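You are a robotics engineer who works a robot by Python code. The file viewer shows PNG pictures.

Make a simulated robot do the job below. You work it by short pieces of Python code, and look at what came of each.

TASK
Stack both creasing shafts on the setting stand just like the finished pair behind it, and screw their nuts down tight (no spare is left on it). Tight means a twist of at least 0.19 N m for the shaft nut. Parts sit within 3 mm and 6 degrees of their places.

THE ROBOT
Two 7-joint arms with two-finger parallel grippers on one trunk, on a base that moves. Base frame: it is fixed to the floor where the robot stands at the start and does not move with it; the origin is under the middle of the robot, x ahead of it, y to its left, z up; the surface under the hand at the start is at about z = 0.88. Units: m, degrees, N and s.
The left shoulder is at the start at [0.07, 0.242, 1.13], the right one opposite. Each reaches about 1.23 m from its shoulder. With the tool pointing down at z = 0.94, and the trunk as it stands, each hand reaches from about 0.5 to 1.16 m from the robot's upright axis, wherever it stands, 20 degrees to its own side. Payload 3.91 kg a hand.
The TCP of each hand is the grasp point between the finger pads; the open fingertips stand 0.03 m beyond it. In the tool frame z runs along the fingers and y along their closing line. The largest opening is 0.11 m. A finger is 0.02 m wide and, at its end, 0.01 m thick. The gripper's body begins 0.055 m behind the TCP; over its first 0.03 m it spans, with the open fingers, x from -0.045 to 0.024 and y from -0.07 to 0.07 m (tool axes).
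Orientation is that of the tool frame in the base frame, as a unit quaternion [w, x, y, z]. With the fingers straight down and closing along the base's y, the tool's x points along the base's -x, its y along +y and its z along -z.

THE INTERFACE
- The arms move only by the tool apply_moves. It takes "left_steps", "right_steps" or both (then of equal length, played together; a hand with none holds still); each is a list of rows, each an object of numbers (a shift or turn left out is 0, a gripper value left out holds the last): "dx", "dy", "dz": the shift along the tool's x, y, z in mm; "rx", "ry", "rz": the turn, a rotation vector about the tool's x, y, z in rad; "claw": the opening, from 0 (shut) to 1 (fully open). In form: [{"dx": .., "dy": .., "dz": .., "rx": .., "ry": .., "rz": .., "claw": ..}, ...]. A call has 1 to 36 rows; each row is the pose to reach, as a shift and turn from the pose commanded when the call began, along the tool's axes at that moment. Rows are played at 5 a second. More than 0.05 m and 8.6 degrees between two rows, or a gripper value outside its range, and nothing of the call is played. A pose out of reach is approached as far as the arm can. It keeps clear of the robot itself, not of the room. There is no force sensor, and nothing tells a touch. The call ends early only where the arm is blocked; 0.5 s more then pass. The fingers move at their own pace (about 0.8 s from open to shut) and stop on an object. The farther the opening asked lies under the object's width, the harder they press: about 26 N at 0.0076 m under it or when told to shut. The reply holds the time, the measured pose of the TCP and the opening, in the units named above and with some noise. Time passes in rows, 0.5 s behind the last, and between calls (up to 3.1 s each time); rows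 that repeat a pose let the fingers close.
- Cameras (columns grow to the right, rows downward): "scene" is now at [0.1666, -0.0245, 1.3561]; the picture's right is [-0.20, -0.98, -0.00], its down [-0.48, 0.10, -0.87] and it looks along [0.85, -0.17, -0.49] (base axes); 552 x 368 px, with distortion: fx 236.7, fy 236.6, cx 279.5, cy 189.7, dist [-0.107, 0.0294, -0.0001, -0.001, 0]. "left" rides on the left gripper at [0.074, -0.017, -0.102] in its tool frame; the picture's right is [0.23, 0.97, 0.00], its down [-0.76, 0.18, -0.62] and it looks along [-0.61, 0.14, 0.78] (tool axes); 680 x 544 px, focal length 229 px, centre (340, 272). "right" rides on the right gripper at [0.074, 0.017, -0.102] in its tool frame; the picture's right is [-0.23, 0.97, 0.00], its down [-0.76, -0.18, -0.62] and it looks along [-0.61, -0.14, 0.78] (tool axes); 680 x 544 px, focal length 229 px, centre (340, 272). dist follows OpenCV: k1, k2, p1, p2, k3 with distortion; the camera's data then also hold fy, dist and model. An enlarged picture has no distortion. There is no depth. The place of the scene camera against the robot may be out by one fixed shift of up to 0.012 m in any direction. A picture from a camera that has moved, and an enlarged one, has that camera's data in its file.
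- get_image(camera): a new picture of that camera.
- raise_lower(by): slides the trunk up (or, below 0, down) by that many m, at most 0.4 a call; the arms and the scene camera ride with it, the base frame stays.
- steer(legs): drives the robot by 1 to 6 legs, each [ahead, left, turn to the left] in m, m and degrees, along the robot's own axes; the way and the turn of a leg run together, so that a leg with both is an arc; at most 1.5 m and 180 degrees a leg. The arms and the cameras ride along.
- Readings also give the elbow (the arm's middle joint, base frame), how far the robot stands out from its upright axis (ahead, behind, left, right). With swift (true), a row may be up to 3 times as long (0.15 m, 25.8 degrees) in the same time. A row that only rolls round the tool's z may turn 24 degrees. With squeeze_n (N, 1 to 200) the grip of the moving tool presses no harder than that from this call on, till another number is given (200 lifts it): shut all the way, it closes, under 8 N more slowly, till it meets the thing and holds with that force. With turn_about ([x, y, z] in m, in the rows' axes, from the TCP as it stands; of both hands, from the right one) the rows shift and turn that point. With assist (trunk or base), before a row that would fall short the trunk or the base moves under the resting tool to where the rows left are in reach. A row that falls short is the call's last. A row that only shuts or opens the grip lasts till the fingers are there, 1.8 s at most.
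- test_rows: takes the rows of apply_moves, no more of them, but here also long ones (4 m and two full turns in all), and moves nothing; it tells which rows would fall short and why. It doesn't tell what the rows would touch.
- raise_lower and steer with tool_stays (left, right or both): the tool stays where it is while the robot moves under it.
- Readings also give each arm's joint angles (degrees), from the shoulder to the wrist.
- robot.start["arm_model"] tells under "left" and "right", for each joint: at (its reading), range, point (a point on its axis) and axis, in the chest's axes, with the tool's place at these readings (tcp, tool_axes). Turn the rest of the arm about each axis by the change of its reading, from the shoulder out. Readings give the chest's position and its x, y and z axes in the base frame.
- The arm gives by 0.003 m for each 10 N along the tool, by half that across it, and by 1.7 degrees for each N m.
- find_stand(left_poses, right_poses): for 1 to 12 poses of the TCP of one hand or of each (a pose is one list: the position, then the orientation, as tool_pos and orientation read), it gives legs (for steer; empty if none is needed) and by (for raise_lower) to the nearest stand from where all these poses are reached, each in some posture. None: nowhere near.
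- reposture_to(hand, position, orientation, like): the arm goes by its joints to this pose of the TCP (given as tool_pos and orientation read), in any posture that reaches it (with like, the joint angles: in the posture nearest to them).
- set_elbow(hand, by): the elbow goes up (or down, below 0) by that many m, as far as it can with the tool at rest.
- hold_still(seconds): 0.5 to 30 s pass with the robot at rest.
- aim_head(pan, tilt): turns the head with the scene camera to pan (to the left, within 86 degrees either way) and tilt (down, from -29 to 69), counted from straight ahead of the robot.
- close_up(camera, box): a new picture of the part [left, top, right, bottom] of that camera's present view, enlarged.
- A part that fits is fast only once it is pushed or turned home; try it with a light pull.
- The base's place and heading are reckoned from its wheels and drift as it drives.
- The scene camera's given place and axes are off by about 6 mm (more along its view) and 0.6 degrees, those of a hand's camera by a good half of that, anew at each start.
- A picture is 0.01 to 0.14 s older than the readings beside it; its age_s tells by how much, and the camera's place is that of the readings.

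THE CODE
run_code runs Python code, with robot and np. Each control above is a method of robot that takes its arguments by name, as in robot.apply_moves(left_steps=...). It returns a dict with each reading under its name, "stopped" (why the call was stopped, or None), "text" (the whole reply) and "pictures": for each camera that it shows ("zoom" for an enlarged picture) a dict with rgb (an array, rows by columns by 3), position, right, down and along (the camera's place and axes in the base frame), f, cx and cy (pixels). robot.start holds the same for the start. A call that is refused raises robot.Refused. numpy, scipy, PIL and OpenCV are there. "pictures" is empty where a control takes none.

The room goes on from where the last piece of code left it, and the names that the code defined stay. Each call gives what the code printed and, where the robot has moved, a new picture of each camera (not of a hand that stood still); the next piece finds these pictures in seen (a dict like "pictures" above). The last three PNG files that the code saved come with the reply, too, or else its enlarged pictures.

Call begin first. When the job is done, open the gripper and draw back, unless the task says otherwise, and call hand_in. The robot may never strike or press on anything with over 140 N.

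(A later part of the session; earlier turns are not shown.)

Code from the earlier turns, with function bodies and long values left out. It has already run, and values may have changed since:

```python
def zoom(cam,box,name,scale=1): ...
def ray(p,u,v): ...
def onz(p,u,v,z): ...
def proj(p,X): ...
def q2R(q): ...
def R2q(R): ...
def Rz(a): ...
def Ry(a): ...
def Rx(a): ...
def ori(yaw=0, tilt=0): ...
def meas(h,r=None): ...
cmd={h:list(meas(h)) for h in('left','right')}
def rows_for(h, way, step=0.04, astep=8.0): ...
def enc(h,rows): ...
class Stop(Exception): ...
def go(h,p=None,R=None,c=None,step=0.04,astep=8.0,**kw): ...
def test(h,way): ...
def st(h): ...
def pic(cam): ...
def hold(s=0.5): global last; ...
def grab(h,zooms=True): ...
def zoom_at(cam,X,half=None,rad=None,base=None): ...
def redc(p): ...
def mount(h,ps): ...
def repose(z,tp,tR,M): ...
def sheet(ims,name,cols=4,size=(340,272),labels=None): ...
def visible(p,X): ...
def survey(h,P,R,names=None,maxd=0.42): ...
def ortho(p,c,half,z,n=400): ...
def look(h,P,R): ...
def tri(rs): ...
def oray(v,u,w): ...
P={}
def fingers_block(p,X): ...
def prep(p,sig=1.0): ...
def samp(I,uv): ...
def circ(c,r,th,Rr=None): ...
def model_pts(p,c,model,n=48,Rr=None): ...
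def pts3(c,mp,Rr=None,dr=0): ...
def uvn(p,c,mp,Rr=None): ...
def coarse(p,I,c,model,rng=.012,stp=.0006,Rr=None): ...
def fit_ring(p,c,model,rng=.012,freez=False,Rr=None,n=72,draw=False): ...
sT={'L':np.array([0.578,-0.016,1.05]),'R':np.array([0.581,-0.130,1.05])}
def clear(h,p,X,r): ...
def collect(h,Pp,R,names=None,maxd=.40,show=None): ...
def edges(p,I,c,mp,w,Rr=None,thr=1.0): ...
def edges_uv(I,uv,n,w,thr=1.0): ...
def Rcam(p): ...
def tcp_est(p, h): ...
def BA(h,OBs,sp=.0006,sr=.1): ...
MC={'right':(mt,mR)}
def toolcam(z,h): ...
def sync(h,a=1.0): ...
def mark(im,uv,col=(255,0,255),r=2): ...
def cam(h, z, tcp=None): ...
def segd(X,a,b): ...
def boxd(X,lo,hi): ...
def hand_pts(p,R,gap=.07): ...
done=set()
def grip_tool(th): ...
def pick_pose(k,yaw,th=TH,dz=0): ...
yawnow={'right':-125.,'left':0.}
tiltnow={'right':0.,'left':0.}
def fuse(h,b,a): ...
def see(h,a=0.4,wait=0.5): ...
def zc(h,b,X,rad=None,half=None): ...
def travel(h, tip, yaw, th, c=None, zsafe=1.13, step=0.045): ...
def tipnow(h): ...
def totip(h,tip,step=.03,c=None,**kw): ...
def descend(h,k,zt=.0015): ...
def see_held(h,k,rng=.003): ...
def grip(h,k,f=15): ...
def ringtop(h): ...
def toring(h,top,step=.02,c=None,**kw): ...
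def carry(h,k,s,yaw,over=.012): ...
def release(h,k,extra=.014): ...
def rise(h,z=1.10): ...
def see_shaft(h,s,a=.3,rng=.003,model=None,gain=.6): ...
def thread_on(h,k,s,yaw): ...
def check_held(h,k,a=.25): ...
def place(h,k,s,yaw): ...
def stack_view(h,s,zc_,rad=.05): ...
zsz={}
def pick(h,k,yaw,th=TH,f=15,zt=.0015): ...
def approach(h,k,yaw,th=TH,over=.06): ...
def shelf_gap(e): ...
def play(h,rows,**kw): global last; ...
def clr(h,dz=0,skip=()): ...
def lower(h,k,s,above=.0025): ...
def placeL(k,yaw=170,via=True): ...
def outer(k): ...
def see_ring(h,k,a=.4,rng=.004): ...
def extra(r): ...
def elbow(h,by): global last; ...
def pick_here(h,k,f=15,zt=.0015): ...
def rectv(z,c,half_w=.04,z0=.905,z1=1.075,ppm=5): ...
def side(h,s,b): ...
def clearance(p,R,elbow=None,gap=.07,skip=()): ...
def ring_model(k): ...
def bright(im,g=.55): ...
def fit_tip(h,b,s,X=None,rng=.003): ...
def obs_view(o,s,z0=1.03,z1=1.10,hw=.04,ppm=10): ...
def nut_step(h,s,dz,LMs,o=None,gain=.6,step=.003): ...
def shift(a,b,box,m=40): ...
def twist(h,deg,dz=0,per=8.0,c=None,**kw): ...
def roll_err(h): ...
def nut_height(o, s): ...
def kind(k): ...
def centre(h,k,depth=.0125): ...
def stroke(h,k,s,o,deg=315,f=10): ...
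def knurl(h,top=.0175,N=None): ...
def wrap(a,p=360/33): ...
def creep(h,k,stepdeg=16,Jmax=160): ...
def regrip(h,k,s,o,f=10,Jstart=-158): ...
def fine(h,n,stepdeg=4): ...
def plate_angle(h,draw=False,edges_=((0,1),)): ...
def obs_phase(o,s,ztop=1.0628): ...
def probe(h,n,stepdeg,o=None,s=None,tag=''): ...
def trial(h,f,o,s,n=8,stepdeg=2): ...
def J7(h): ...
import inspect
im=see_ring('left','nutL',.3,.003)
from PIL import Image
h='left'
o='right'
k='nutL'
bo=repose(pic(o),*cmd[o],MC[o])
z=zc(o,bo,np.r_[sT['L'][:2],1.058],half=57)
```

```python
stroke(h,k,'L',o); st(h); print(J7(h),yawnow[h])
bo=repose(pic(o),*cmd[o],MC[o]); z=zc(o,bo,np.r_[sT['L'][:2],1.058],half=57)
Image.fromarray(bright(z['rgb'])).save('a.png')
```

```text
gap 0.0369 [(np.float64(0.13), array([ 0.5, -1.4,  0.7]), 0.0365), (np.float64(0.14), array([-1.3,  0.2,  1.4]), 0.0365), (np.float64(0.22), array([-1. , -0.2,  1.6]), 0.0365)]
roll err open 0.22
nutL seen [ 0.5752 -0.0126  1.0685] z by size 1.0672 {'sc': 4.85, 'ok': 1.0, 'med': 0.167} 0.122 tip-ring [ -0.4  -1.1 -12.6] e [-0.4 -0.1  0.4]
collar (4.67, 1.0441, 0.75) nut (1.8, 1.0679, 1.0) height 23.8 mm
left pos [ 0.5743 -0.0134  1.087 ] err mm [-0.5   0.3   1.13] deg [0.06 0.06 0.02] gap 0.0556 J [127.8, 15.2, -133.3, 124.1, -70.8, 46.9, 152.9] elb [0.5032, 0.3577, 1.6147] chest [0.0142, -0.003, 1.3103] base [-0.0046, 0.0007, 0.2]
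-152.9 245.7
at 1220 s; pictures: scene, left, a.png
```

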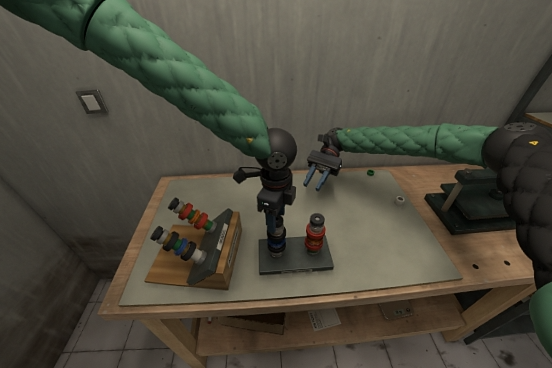

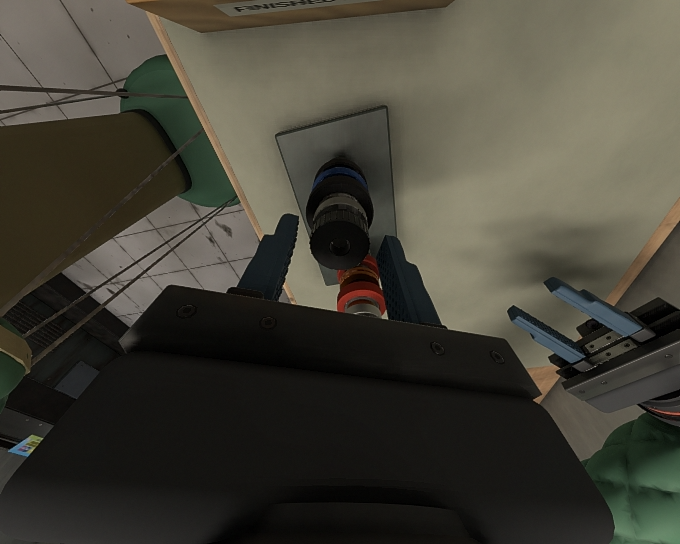

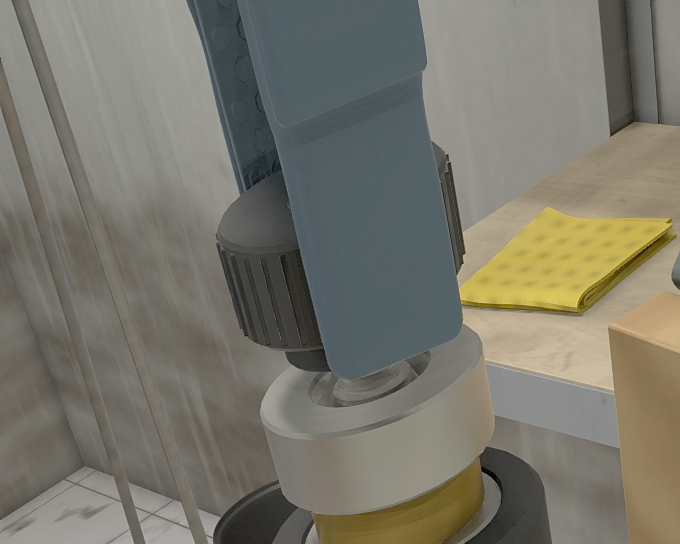

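```python
for i in range(2):
    stroke(h,k,'L',o,deg=305); st(h); print(J7(h),yawnow[h])
bo=repose(pic(o),*cmd[o],MC[o]); z=zc(o,bo,np.r_[sT['L'][:2],1.058],half=57)
Image.fromarray(bright(z['rgb'])).save('a.png')
```

```text
nutL seen [ 0.5755 -0.0121  1.0685] z by size 1.0674 {'sc': 4.96, 'ok': 1.0, 'med': 0.159} 0.132 tip-ring [ -0.5  -0.8 -12.5] e [-0.5 -0.7 -0. ]
nutL seen [ 0.5748 -0.0132  1.0685] z by size 1.0679 {'sc': 5.06, 'ok': 1.0, 'med': 0.134} 0.111 tip-ring [  0.6   1.1 -12.6] e [-0.2  0.8 -0.8]
nutL seen [ 0.5751 -0.0127  1.0685] z by size 1.0674 {'sc': 4.84, 'ok': 0.99, 'med': 0.168} 0.13 tip-ring [ -0.2  -0.1 -12.5] e [-0.9  1.2 -0.1]
gap 0.0375 [(np.float64(0.3), array([ 0.3, -2.8, -0.3]), 0.0375), (np.float64(-0.07), array([-0.4, -1.5,  0.4]), 0.0375), (np.float64(0.15), array([ 0.7, -0.4, -1.2]), 0.0375)]
roll err open 0.15
nutL seen [ 0.5749 -0.0121  1.067 ] z by size 1.0658 {'sc': 5.04, 'ok': 1.0, 'med': 0.17} 0.124 tip-ring [ -0.2  -0.8 -12.5] e [-0.4 -0.3  0. ]
collar (4.42, 1.044, 1.25) nut (1.75, 1.0664, 1.5) height 22.4 mm
left pos [ 0.5753 -0.0136  1.0845] err mm [ 0.61 -0.63  0.05] deg [0.17 0.01 0.06] gap 0.0564 J [127.1, 15.7, -132.7, 124.1, -71.3, 47.6, 152.9] elb [0.504, 0.3635, 1.6094] chest [0.0139, -0.003, 1.3096] base [-0.0046, 0.0007, 0.2]
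-152.9 245.39999999999995
nutL seen [ 0.5749 -0.0117  1.067 ] z by size 1.0659 {'sc': 4.93, 'ok': 1.0, 'med': 0.161} 0.124 tip-ring [ -0.1  -0.7 -12.5] e [-0.2 -0.8 -0.1]
gap 0.0368 [(np.float64(-0.1), array([ 0.7, -2. ,  0.1]), 0.0364), (np.float64(0.18), array([ 0.4, -1.9,  0.1]), 0.0364), (np.float64(0.2), array([ 0.1, -2.4,  0.2]), 0.0364)]
roll err open 0.05
nutL seen [ 0.5745 -0.0127  1.0655] z by size 1.0640 {'sc': 4.95, 'ok': 1.0, 'med': 0.161} 0.093 tip-ring [  0.5   0.3 -12.7] e [ 0.5  0.2 -0.6]
collar (3.64, 1.0441, 1.0) nut (1.73, 1.065, 1.25) height 20.9 mm
left pos [ 0.576  -0.0131  1.0825] err mm [ 1.02 -0.74 -0.31] deg [-0.05 -0.02 -0.12] gap 0.0556 J [126.4, 16.5, -132.1, 124.1, -72.2, 48.4, 152.8] elb [0.5086, 0.3717, 1.6041] chest [0.0139, -0.003, 1.3075] base [-0.0046, 0.0007, 0.2]
-152.8 245.19999999999996
at 1259 s; pictures: scene, left, a.png
```

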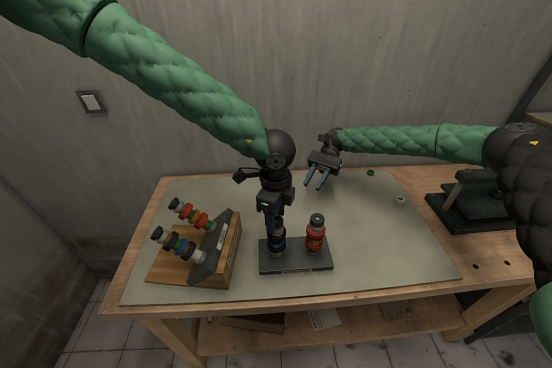

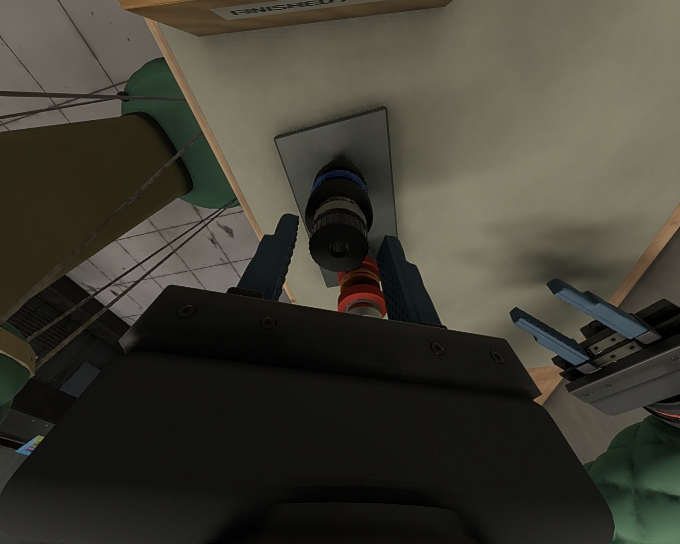

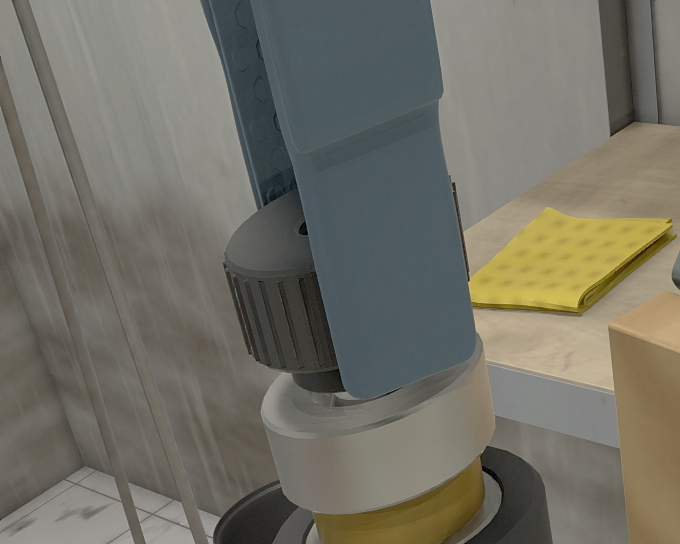

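```python
stroke(h,k,'L',o,deg=305); st(h); print(J7(h),yawnow[h])
bo=repose(pic(o),*cmd[o],MC[o]); z=zc(o,bo,np.r_[sT['L'][:2],1.058],half=57)
Image.fromarray(bright(z['rgb'])).save('a.png')
```

```text
gap 0.0368 [(np.float64(-0.1), array([ 1.3, -2.1, -0.9]), 0.0366), (np.float64(0.04), array([ 0.7, -1.1, -0.4]), 0.0366), (np.float64(0.21), array([ 0.9, -2.8,  0.8]), 0.0366)]
roll err open 0.21
nutL seen [ 0.5745 -0.0142  1.064 ] z by size 1.0633 {'sc': 5.08, 'ok': 1.0, 'med': 0.144} 0.128 tip-ring [  0.7   2.2 -13. ] e [ 0.6  1.3 -0.9]
collar (2.63, 1.044, 1.0) nut (1.96, 1.0635, 1.0) height 19.5 mm
left pos [ 0.5755 -0.0116  1.081 ] err mm [ 0.33  0.38 -0.06] deg [-0.15  0.01 -0.13] gap 0.0555 J [125.0, 17.3, -131.3, 124.1, -73.7, 49.4, 153.4] elb [0.5134, 0.3764, 1.5936] chest [0.0135, -0.0025, 1.3101] base [-0.0046, 0.0007, 0.2]
-153.4 244.99999999999997
at 1278 s; pictures: scene, a.png
```

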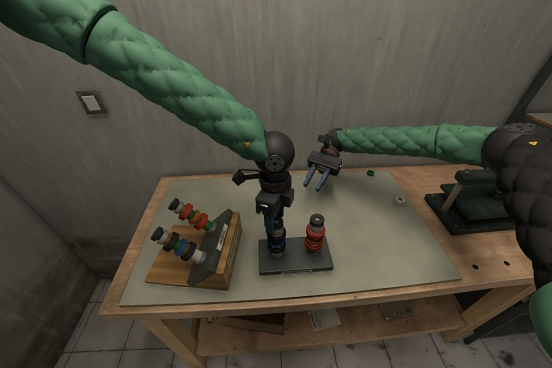

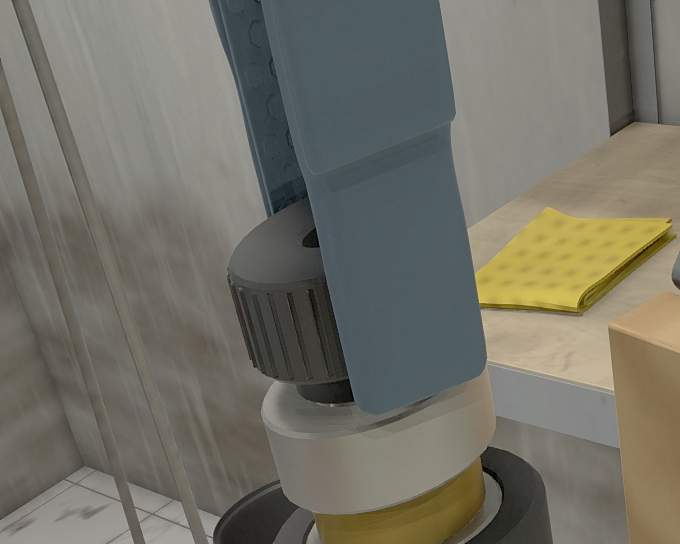

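```python
centre(h,k); go(h,c=0,squeeze_n=10); hold(.6)
print(creep(h,k,Jmax=150)); st(h); print(J7(h),yawnow[h])
nut_height(o,'L')
bo=repose(pic(o),*cmd[o],MC[o]); z=zc(o,bo,np.r_[sT['L'][:2],1.058],half=57)
Image.fromarray(bright(z['rgb'])).save('a.png')
```

```text
nutL seen [ 0.5749 -0.0141  1.064 ] z by size 1.0637 {'sc': 5.15, 'ok': 1.0, 'med': 0.135} 0.123 tip-ring [ -0.2   0.4 -12.8] e [ 0.6  1.  -1.2]
16 slip -1.2 amp 1067 roll err 0.02 J7 -138.0 gap 0.037
32 slip -1.1 amp 900 roll err -0.04 J7 -122.8 gap 0.037
48 slip -1.3 amp 932 roll err -0.07 J7 -107.2 gap 0.0367
64 slip -0.7 amp 746 roll err 0.26 J7 -91.6 gap 0.0367
80 slip 0.1 amp 1049 roll err 0.01 J7 -76.2 gap 0.0367
96 slip -2.5 amp 1133 roll err -0.20 J7 -60.4 gap 0.0368
(96, True)
left pos [ 0.5759 -0.0136  1.0797] err mm [ 1.2  -0.   -1.08] deg [-0.12 -0.1   0.2 ] gap 0.0368 J [117.8, 22.4, -123.2, 124.1, -79.4, 58.4, 60.4] elb [0.534, 0.4202, 1.531] chest [0.0142, -0.0027, 1.3096] base [-0.0046, 0.0007, 0.2]
-60.4 148.99999999999997
collar (4.33, 1.0442, 1.0) nut (5.09, 1.0631, 1.5) height 18.9 mm
at 1289 s; pictures: scene, left, a.png
```

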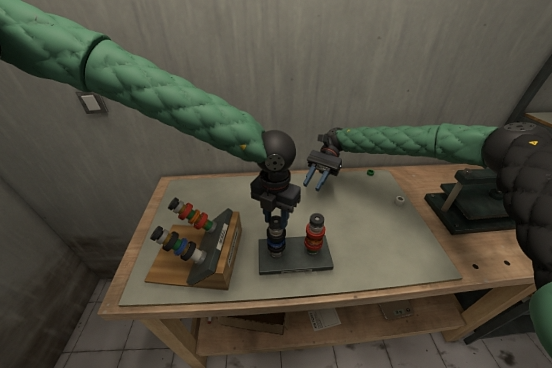

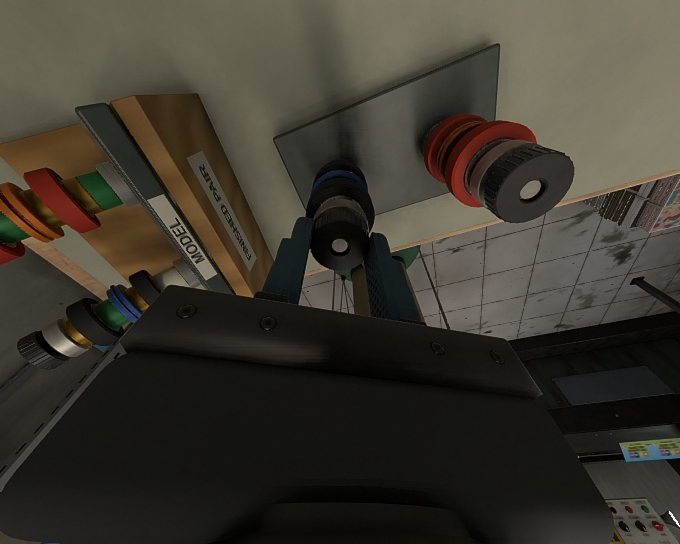

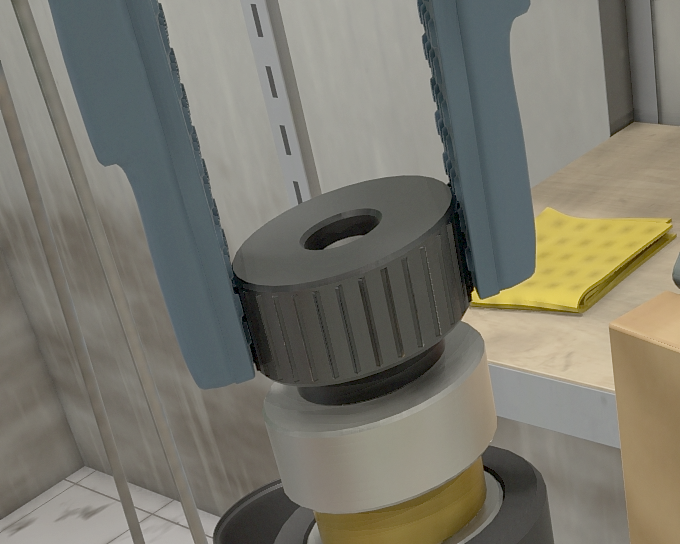

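```python
fine(h,8); print(J7(h),yawnow[h])
```

```text
slip -3.2 nut turned 0.8 amp 1315 roll err -0.25 J7 -56.4 gap 0.0372 [ 0.4 -0.8  0.4]
slip -3.4 nut turned 1.4 amp 1394 roll err -0.26 J7 -52.6 gap 0.0374 [0.2 0.5 1.8]
slip -3.7 nut turned 1.7 amp 1308 roll err -0.24 J7 -48.5 gap 0.0376 [0.5 0.3 2. ]
slip -4.0 nut turned 1.7 amp 1584 roll err -0.54 J7 -44.7 gap 0.0376 [ 1.  -0.2  0.1]
slip -3.4 nut turned 2.3 amp 580 roll err -0.13 J7 -40.8 gap 0.0374 [0.3 0.5 0.4]
slip -4.2 nut turned 2.1 amp 970 roll err -0.03 J7 -36.5 gap 0.0371 [0.5 0.3 0.6]
slip -4.3 nut turned 1.8 amp 1147 roll err -0.23 J7 -32.9 gap 0.0366 [ 0.1 -0.2  1.6]
slip -2.6 nut turned 3.2 amp 933 roll err -0.28 J7 -29.0 gap 0.037 [-0.   0.2  1.6]
-29.0 116.99999999999997
at 1298 s; pictures: scene, left, 2998_zoom.png, 3002_zoom.png, 3006_zoom.png
```

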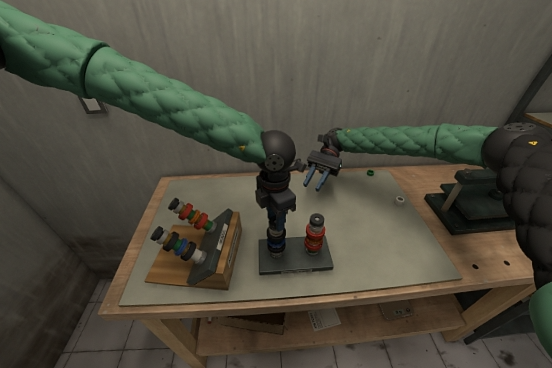

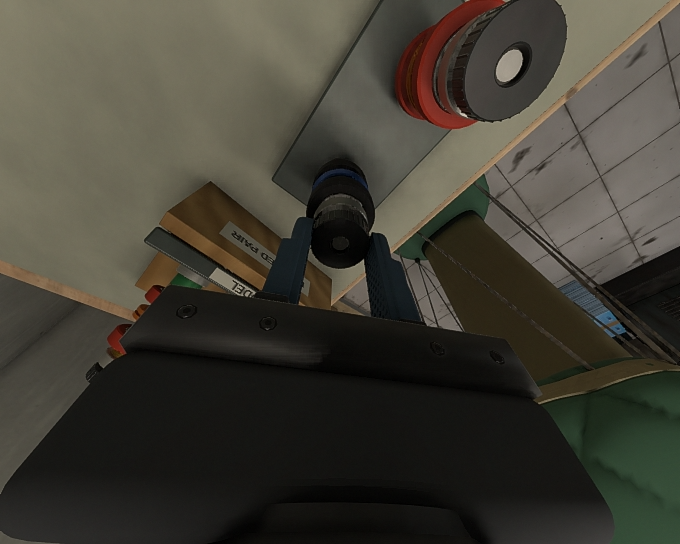

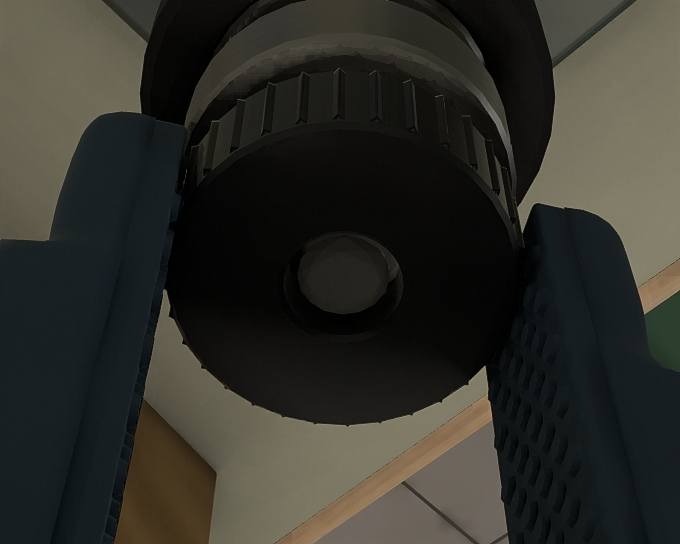

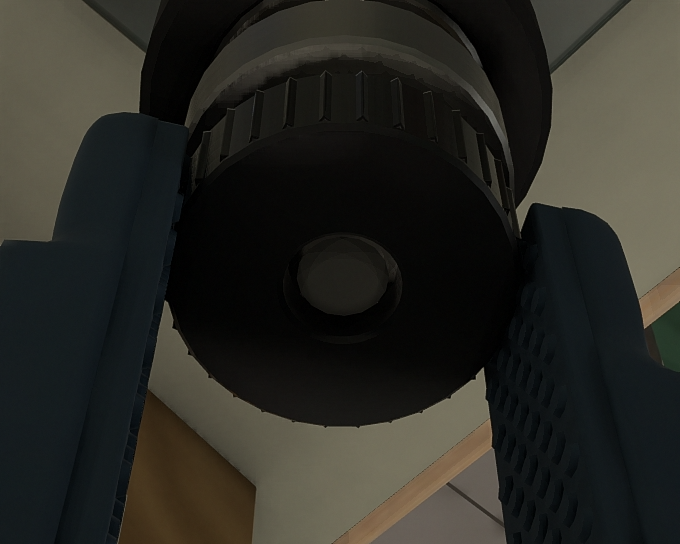

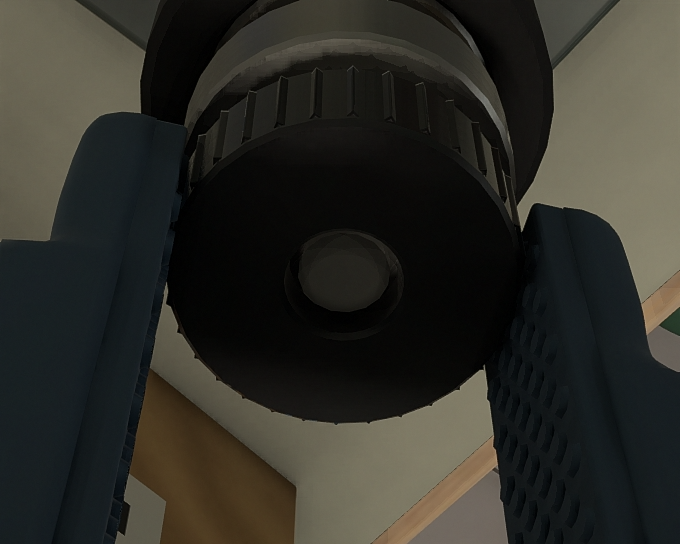

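```python
go(h,c=.056/.11); hold(.5)
twist(h,yawnow[h]+5,per=22); print(J7(h),yawnow[h])
P[k][2]=1.063
see_ring(h,k,.3,.002); centre(h,k); st(h)
out,im=plate_angle(h,draw=True); print(out)
Image.fromarray(im).save('a.png')
go(h,c=.050/.11); hold(.5)
base=probe(h,8,2,o,'L','open'); print(base.mean())
bo=repose(pic(o),*cmd[o],MC[o]); z=zc(o,bo,np.r_[sT['L'][:2],1.058],half=57)
Image.fromarray(bright(z['rgb'])).save('b.png')
```

```text
92.3 -5.0
nutL seen [ 0.5741 -0.0127  1.063 ] z by size 1.0618 {'sc': 5.3, 'ok': 1.0, 'med': 0.184} 0.1 tip-ring [  0.6  -1.1 -11.9] e [ 0.2 -0.6  1.1]
nutL seen [ 0.5749 -0.0126  1.063 ] z by size 1.0626 {'sc': 5.32, 'ok': 1.0, 'med': 0.133} 0.106 tip-ring [ -1.   -0.2 -12.5] e [-2.   0.8 -0.9]
nutL seen [ 0.5745 -0.0125  1.063 ] z by size 1.0629 {'sc': 5.32, 'ok': 1.0, 'med': 0.112} 0.119 tip-ring [  0.1  -0.1 -12.5] e [-0.8  0.1  0. ]
left pos [ 0.5748 -0.0135  1.0811] err mm [ 0.16 -0.87  0.6 ] deg [0.06 0.12 0.2 ] gap 0.0561 J [110.2, 26.1, -115.1, 124.1, -83.6, 67.2, -92.0] elb [0.5459, 0.4477, 1.4684] chest [0.0133, -0.0013, 1.3098] base [-0.0046, 0.0007, 0.2]
[(np.float64(-0.18716263699770816), np.float64(0.029831019776592166))]
open lag [-0.05 -0.06 -0.07 -0.08 -0.09 -0.09 -0.07 -0.08] fit 0.03 read [0.09 0.16 0.01 0.07 0.16 0.12 0.1  0.19] nut [4.3 4.3 4.3 4.3 4.2 4.2 4.  3.9] gap 0.0503
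-0.07194746256489372
at 1313 s; pictures: scene, left, a.png, b.png
```

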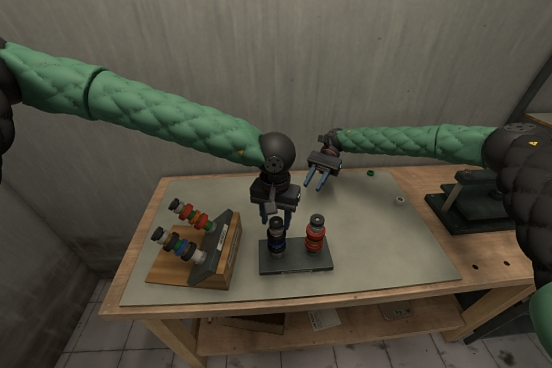

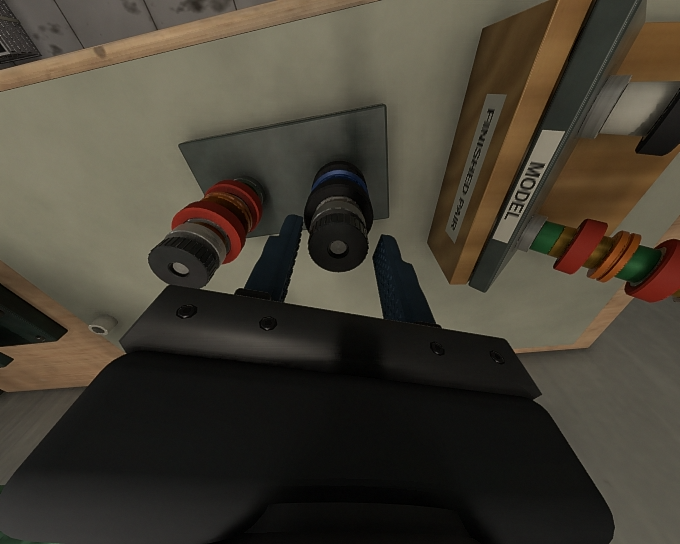

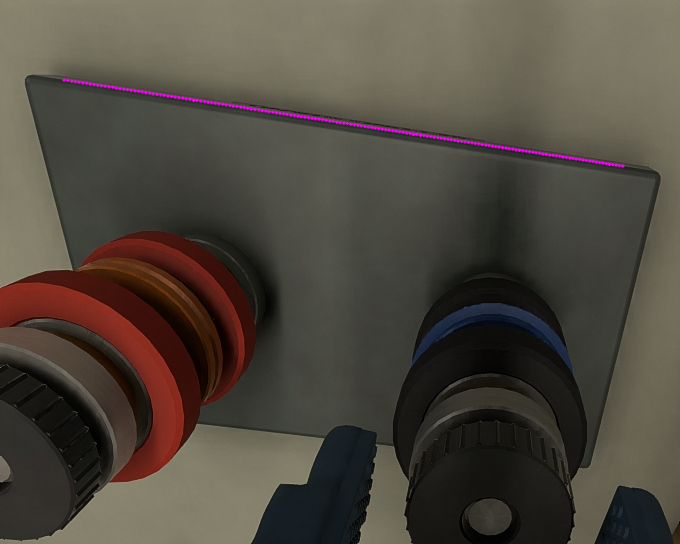

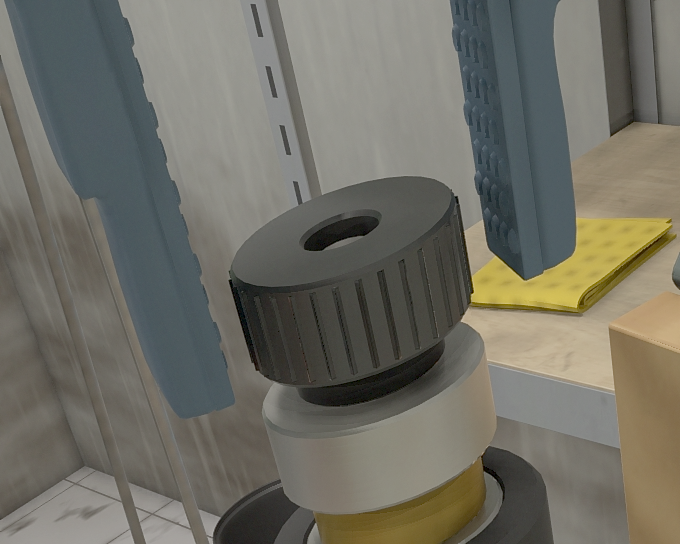

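```python
l20=trial(h,20,o,'L'); print('torque',((l20-base.mean())/1.7).round(2)); st(h)
bo=repose(pic(o),*cmd[o],MC[o]); z=zc(o,bo,np.r_[sT['L'][:2],1.058],half=57)
Image.fromarray(bright(z['rgb'])).save('b.png')
```

```text
20 N lag [-0.24  0.68 -0.18  0.45  0.5   0.52  0.54  0.5 ] fit 0.49 read [-0.48 -0.76 -0.8  -0.5  -0.54 -0.46 -0.49 -0.51] nut [-5.3 -3.5 -2.  -1.5 -0.3  0.1 -0.1 -0.6] gap 0.0372
torque [-0.1   0.45 -0.07  0.31  0.33  0.35  0.36  0.34]
left pos [ 0.575  -0.0122  1.0805] err mm [0.36 0.43 0.  ] deg [-0.02  0.12  0.51] gap 0.0372 J [109.7, 26.4, -114.7, 124.1, -83.9, 67.5, -107.7] elb [0.5449, 0.451, 1.4653] chest [0.014, -0.0019, 1.3088] base [-0.0046, 0.0007, 0.2]
at 1325 s; pictures: scene, left, b.png
```

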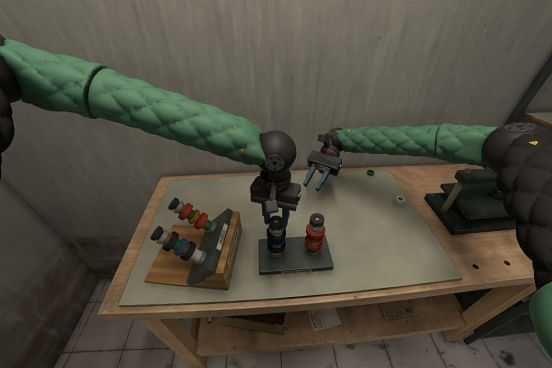

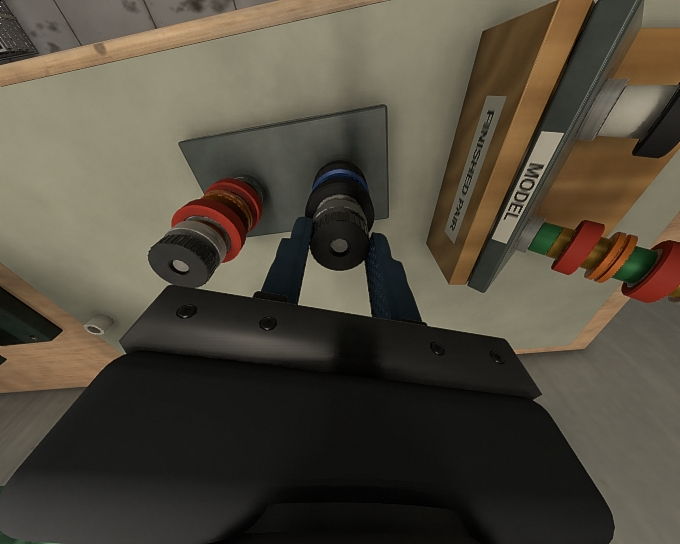

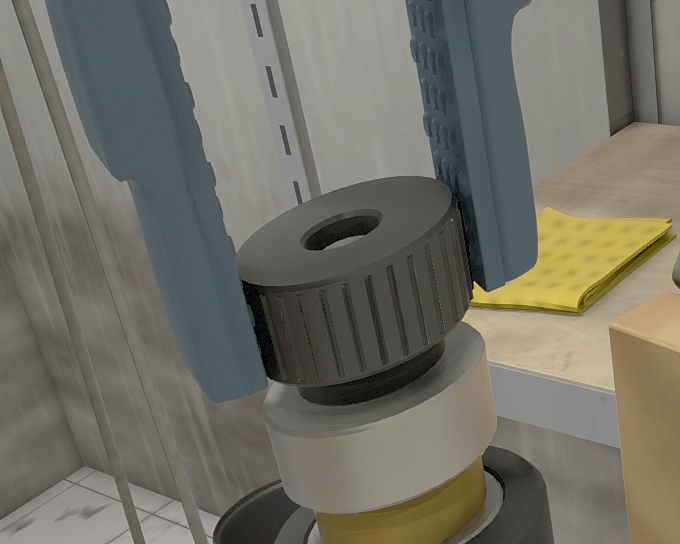

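```python
lf=trial(h,200,o,'L',n=10); print('torque',((lf-base.mean())/1.7).round(2)); st(h)
bo=repose(pic(o),*cmd[o],MC[o]); z=zc(o,bo,np.r_[sT['L'][:2],1.058],half=57)
Image.fromarray(bright(z['rgb'])).save('b.png')
```

```text
200 N lag [ 0.21  0.34 -0.16  0.59  0.04 -0.01  0.03  0.73  0.04  0.63] fit 0.84 read [-0.27 -0.32 -0.71 -0.53 -0.92 -0.73 -0.89 -0.69 -0.96 -0.62] nut [-0.1  0.2  0.4  2.4  3.3  3.4  2.7  3.3  2.5  2.6] gap 0.0373
torque [ 0.17  0.24 -0.05  0.39  0.07  0.04  0.06  0.47  0.07  0.41]
left pos [ 0.5743 -0.0134  1.0806] err mm [-0.34 -0.77  0.1 ] deg [-0.25  0.16  0.62] gap 0.0373 J [109.7, 26.6, -114.6, 124.2, -83.9, 67.4, -107.6] elb [0.5458, 0.4545, 1.4634] chest [0.014, -0.0037, 1.309] base [-0.0046, 0.0007, 0.2]
at 1339 s; pictures: scene, b.png
```

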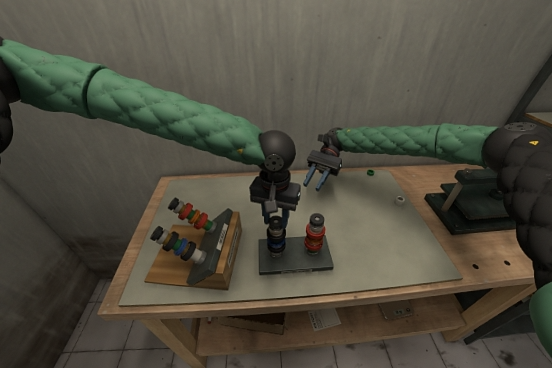

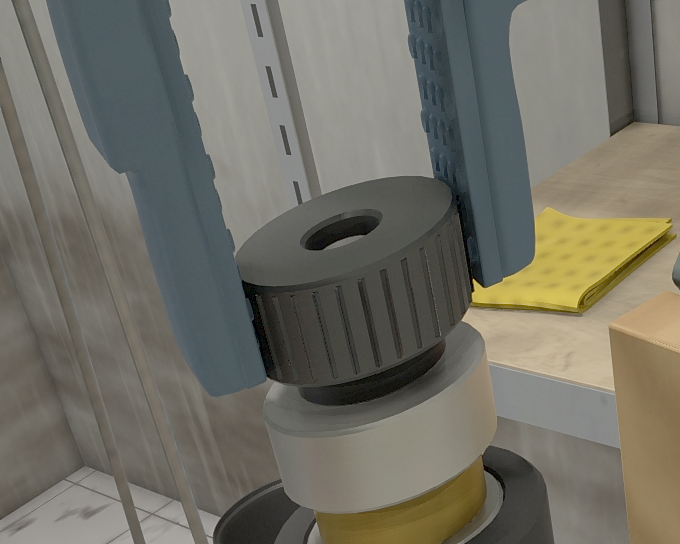

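```python
go(h,c=.060/.11); hold(.8)
print('phase after opening',obs_phase(o,'L'),'roll err',roll_err(h)); nut_height(o,'L')
totip(h,tipnow(h)+[0,0,.04]); st(h)
print('phase',obs_phase(o,'L')); nut_height(o,'L')
```

```text
phase after opening 2.8434436829579224 roll err -0.03654296764968513
collar (4.19, 1.0442, 1.25) nut (4.79, 1.063, 1.5) height 18.8 mm
left pos [ 0.576  -0.0127  1.1212] err mm [ 1.41 -0.11  0.7 ] deg [-0.15 -0.2   0.13] gap 0.0604 J [112.1, 27.3, -112.6, 124.3, -80.7, 69.3, -109.2] elb [0.5334, 0.4611, 1.49] chest [0.0132, -0.0017, 1.3123] base [-0.0046, 0.0007, 0.2]
phase 2.5264575977475303
collar (4.57, 1.0442, 1.25) nut (4.48, 1.0631, 1.5) height 18.9 mm
at 1342 s; pictures: scene, left, 3208_zoom.png, 3211_zoom.png, 3213_zoom.png
```

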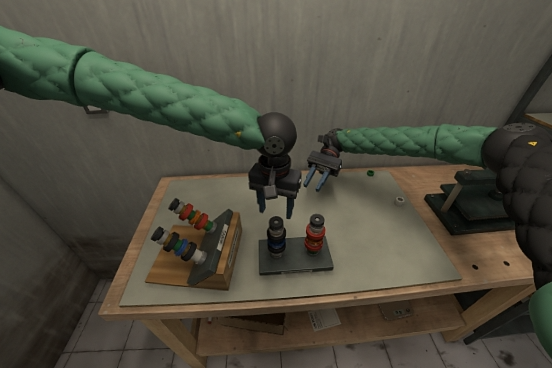

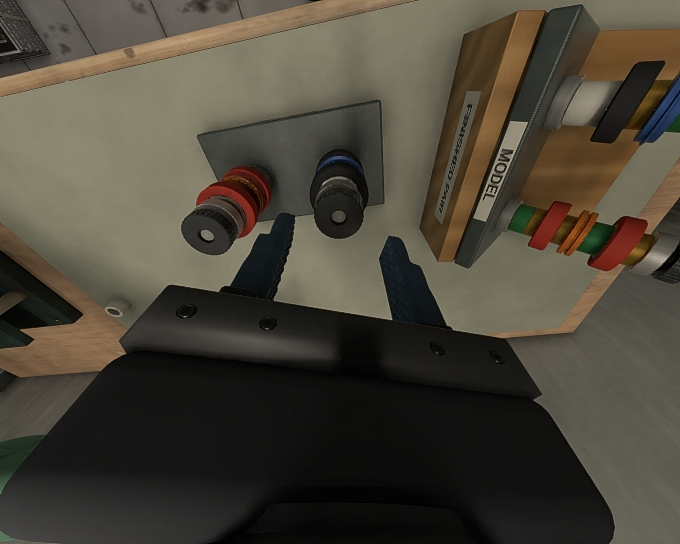

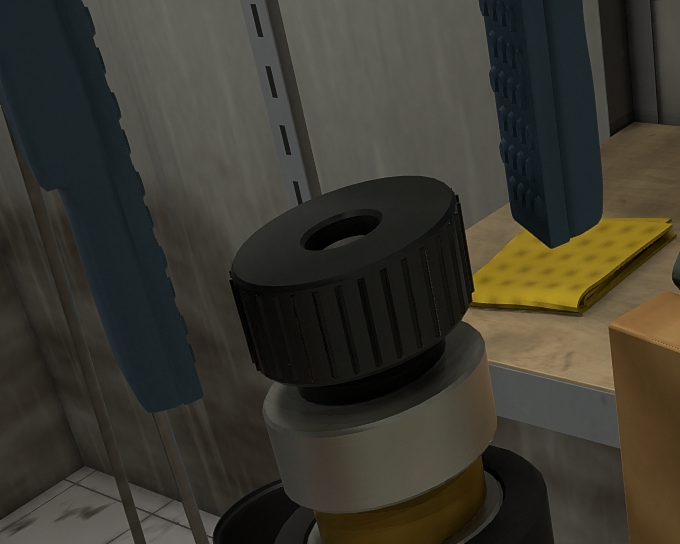

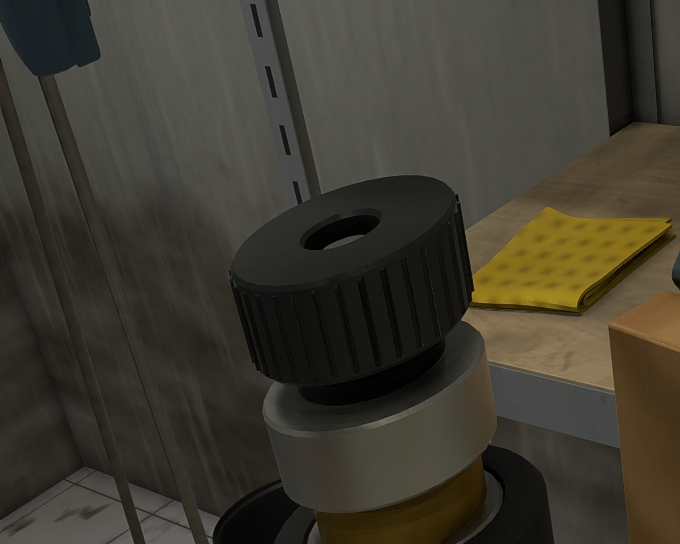

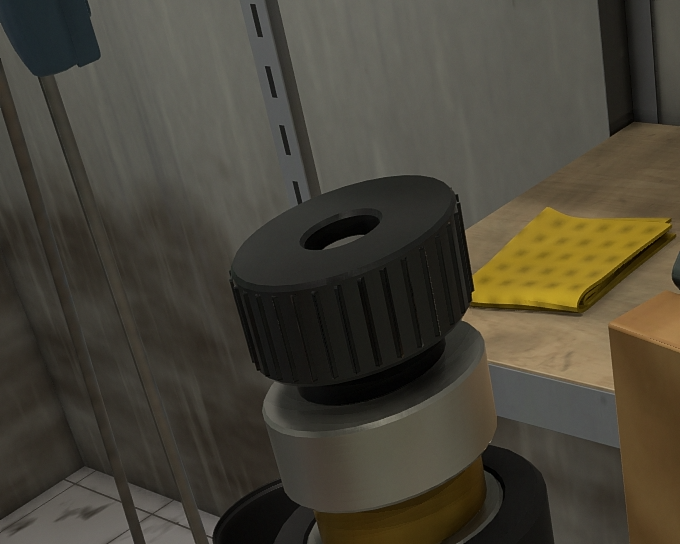

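```python
totip('left',tipnow('left')+[0,0,.07])
travel('left',np.array([0.74,0.08,1.22]),yawnow['left'],tiltnow['left'],c=1.0,zsafe=1.16); st('left')
bo=repose(pic('right'),*cmd['right'],MC['right'])
ims=[side('right',s,bo) for s in 'LR']
Image.fromarray(np.concatenate(ims,1)).save('a.png')
sc=pic('scene')
z1=robot.close_up(camera='scene',box=[245,200,350,280])['pictures']['zoom']
z2=robot.close_up(camera='scene',box=[135,190,255,290])['pictures']['zoom']
Image.fromarray(bright(z1['rgb'])).save('b.png'); Image.fromarray(bright(z2['rgb'])).save('c.png')
```

```text
left pos [0.7363 0.0784 1.2518] err mm [-3.7 -1.6  1.8] deg [-0.13 -0.09 -0.2 ] gap 0.1099 J [116.5, 34.5, -108.5, 106.0, -70.4, 81.3, -134.7] elb [0.4913, 0.5191, 1.5099] chest [0.0145, -0.0009, 1.3115] base [-0.0046, 0.0007, 0.2]
at 1345 s; pictures: scene, left, a.png, b.png, c.png
```

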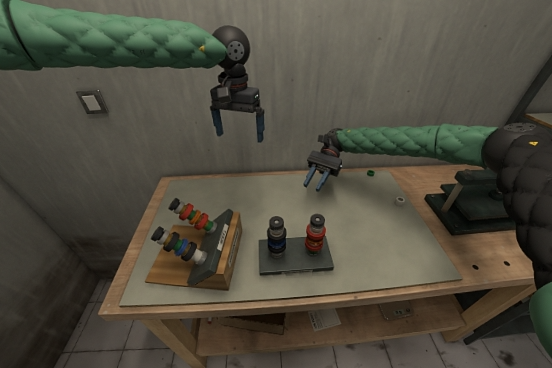

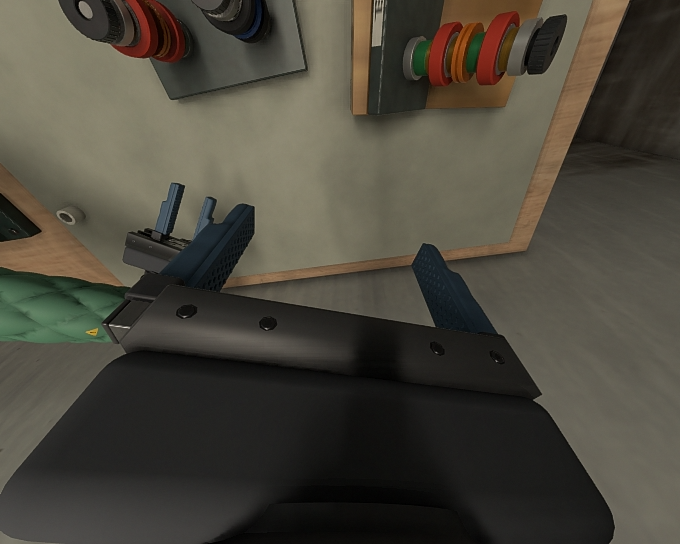

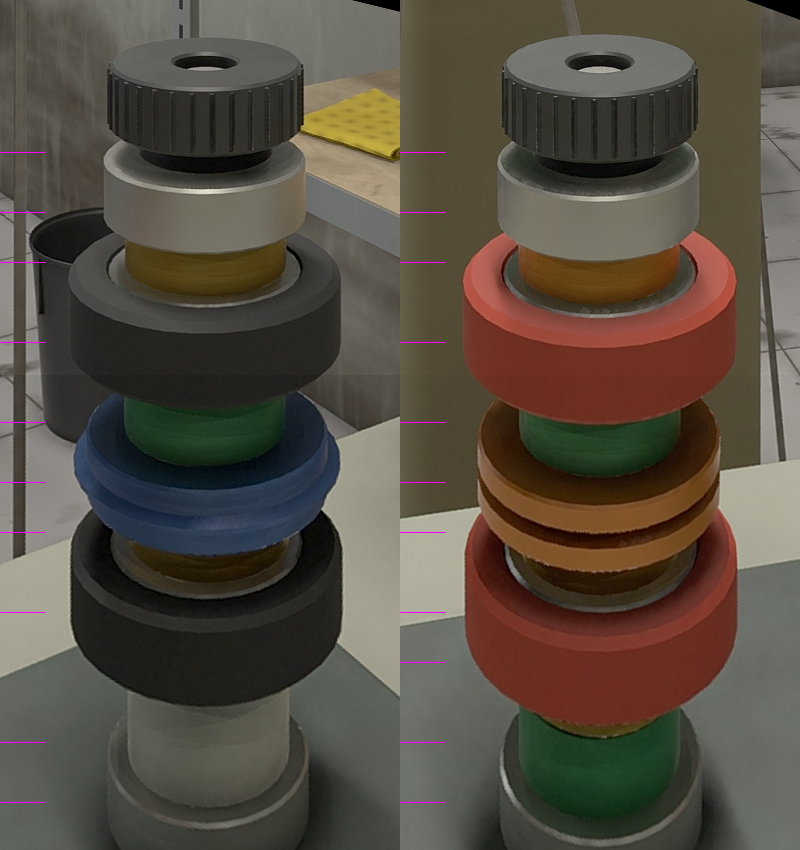

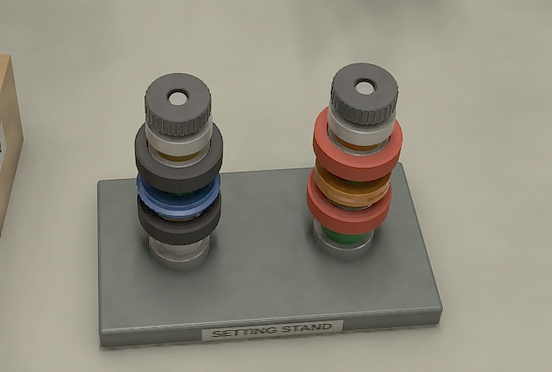

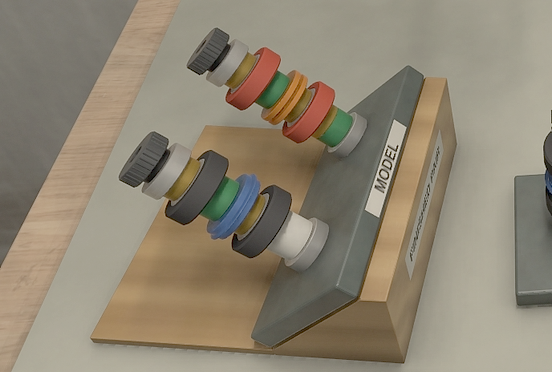

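```python
travel('right',np.array([0.76,-0.28,1.20]),yawnow['right'],tiltnow['right'],c=1.0,zsafe=1.16); hold(1.0); st('right'); st('left')
print('right nut',end=' '); 
sc=pic('scene')
Image.fromarray(np.concatenate([robot.start['pictures']['scene']['rgb'],sc['rgb']],1)).save('a.png')
z1=robot.close_up(camera='scene',box=[230,150,440,290])['pictures']['zoom']
Image.fromarray(bright(z1['rgb'])).save('b.png')
```

```text
right pos [ 0.7803 -0.2984  1.2184] err mm [-0.8  -3.63 -1.65] deg [-0.1  -0.02  0.1 ] gap 0.1099 J [100.6, 46.5, -108.3, 78.2, -18.3, 109.2, -108.8] elb [0.4633, -0.608, 1.3711] chest [0.014, -0.0022, 1.308] base [-0.0046, 0.0007, 0.2]
left pos [0.7388 0.0778 1.2521] err mm [-1.2 -2.2  2.1] deg [-0.13 -0.09 -0.2 ] gap 0.1099 J [117.0, 34.4, -109.0, 105.9, -70.0, 81.1, -134.9] elb [0.4894, 0.5194, 1.5114] chest [0.014, -0.0022, 1.308] base [-0.0046, 0.0007, 0.2]
right nut
at 1348 s; pictures: scene, right, a.png, b.png
```

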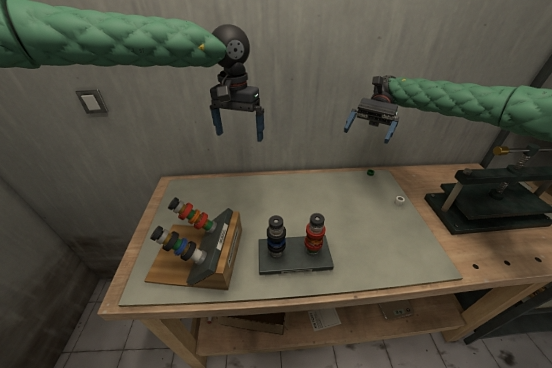

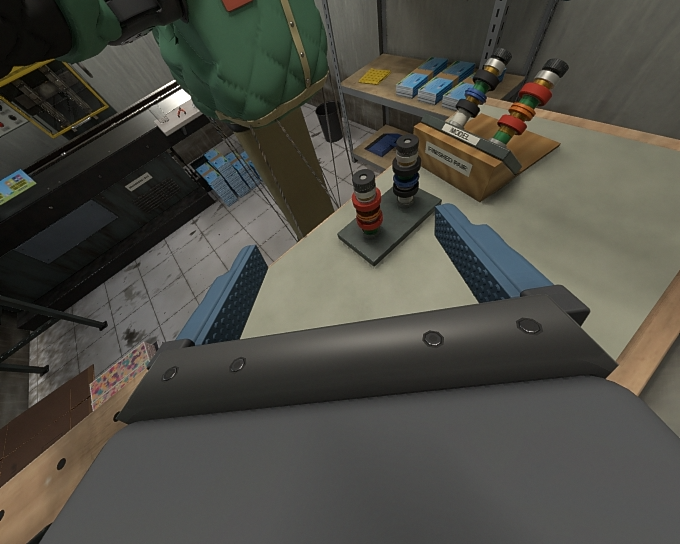

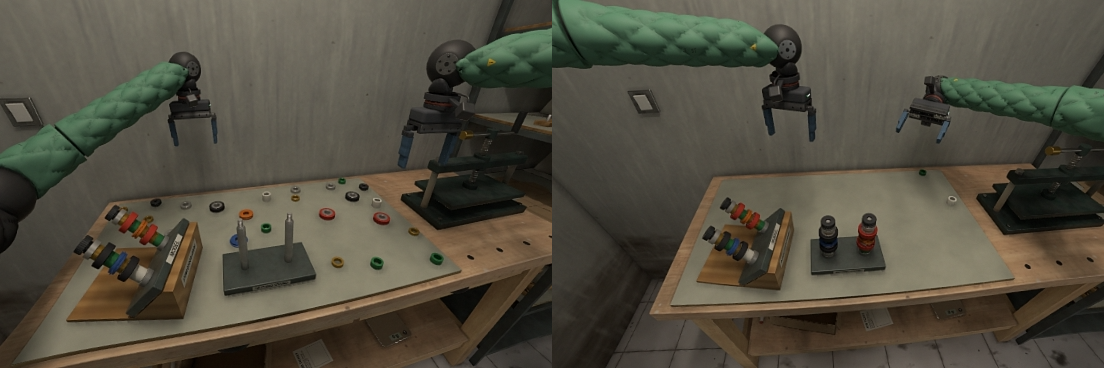

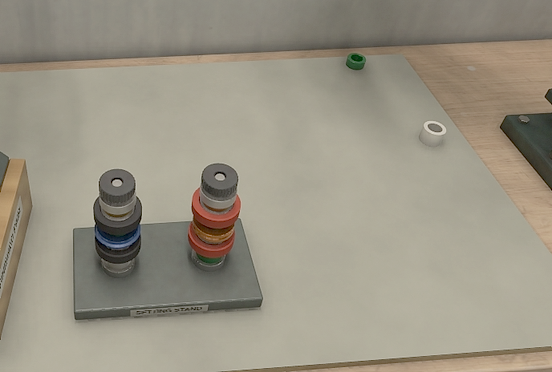

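```python
z1=robot.close_up(camera='right',box=[325,125,465,265])['pictures']['zoom']
z2=robot.close_up(camera='right',box=[430,40,580,170])['pictures']['zoom']
Image.fromarray(bright(z1['rgb'])).save('a.png'); Image.fromarray(bright(z2['rgb'])).save('b.png')
```

```text
at 1348 s; pictures: a.png, b.png
```

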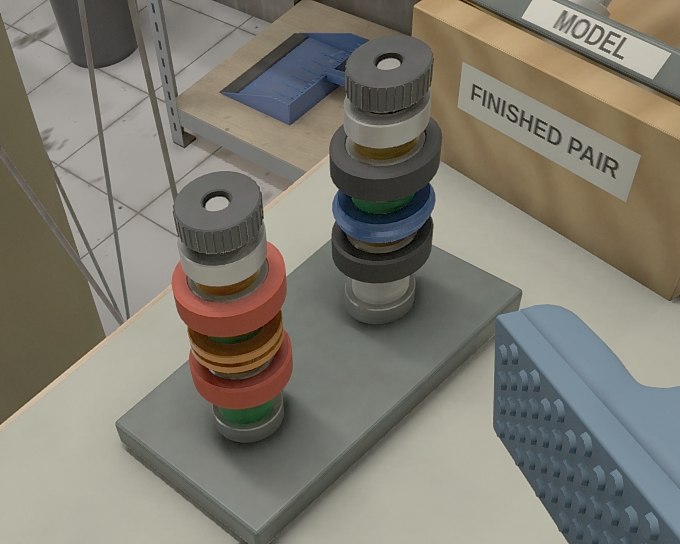

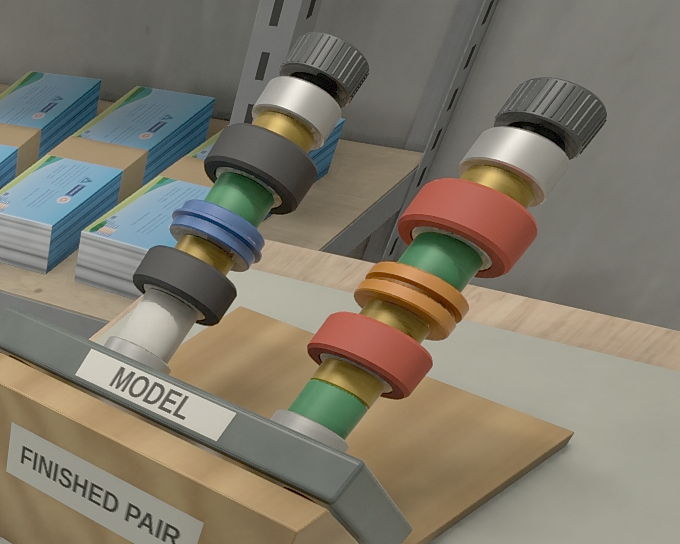

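Request:
hand_in()

```text
Handed in.
```

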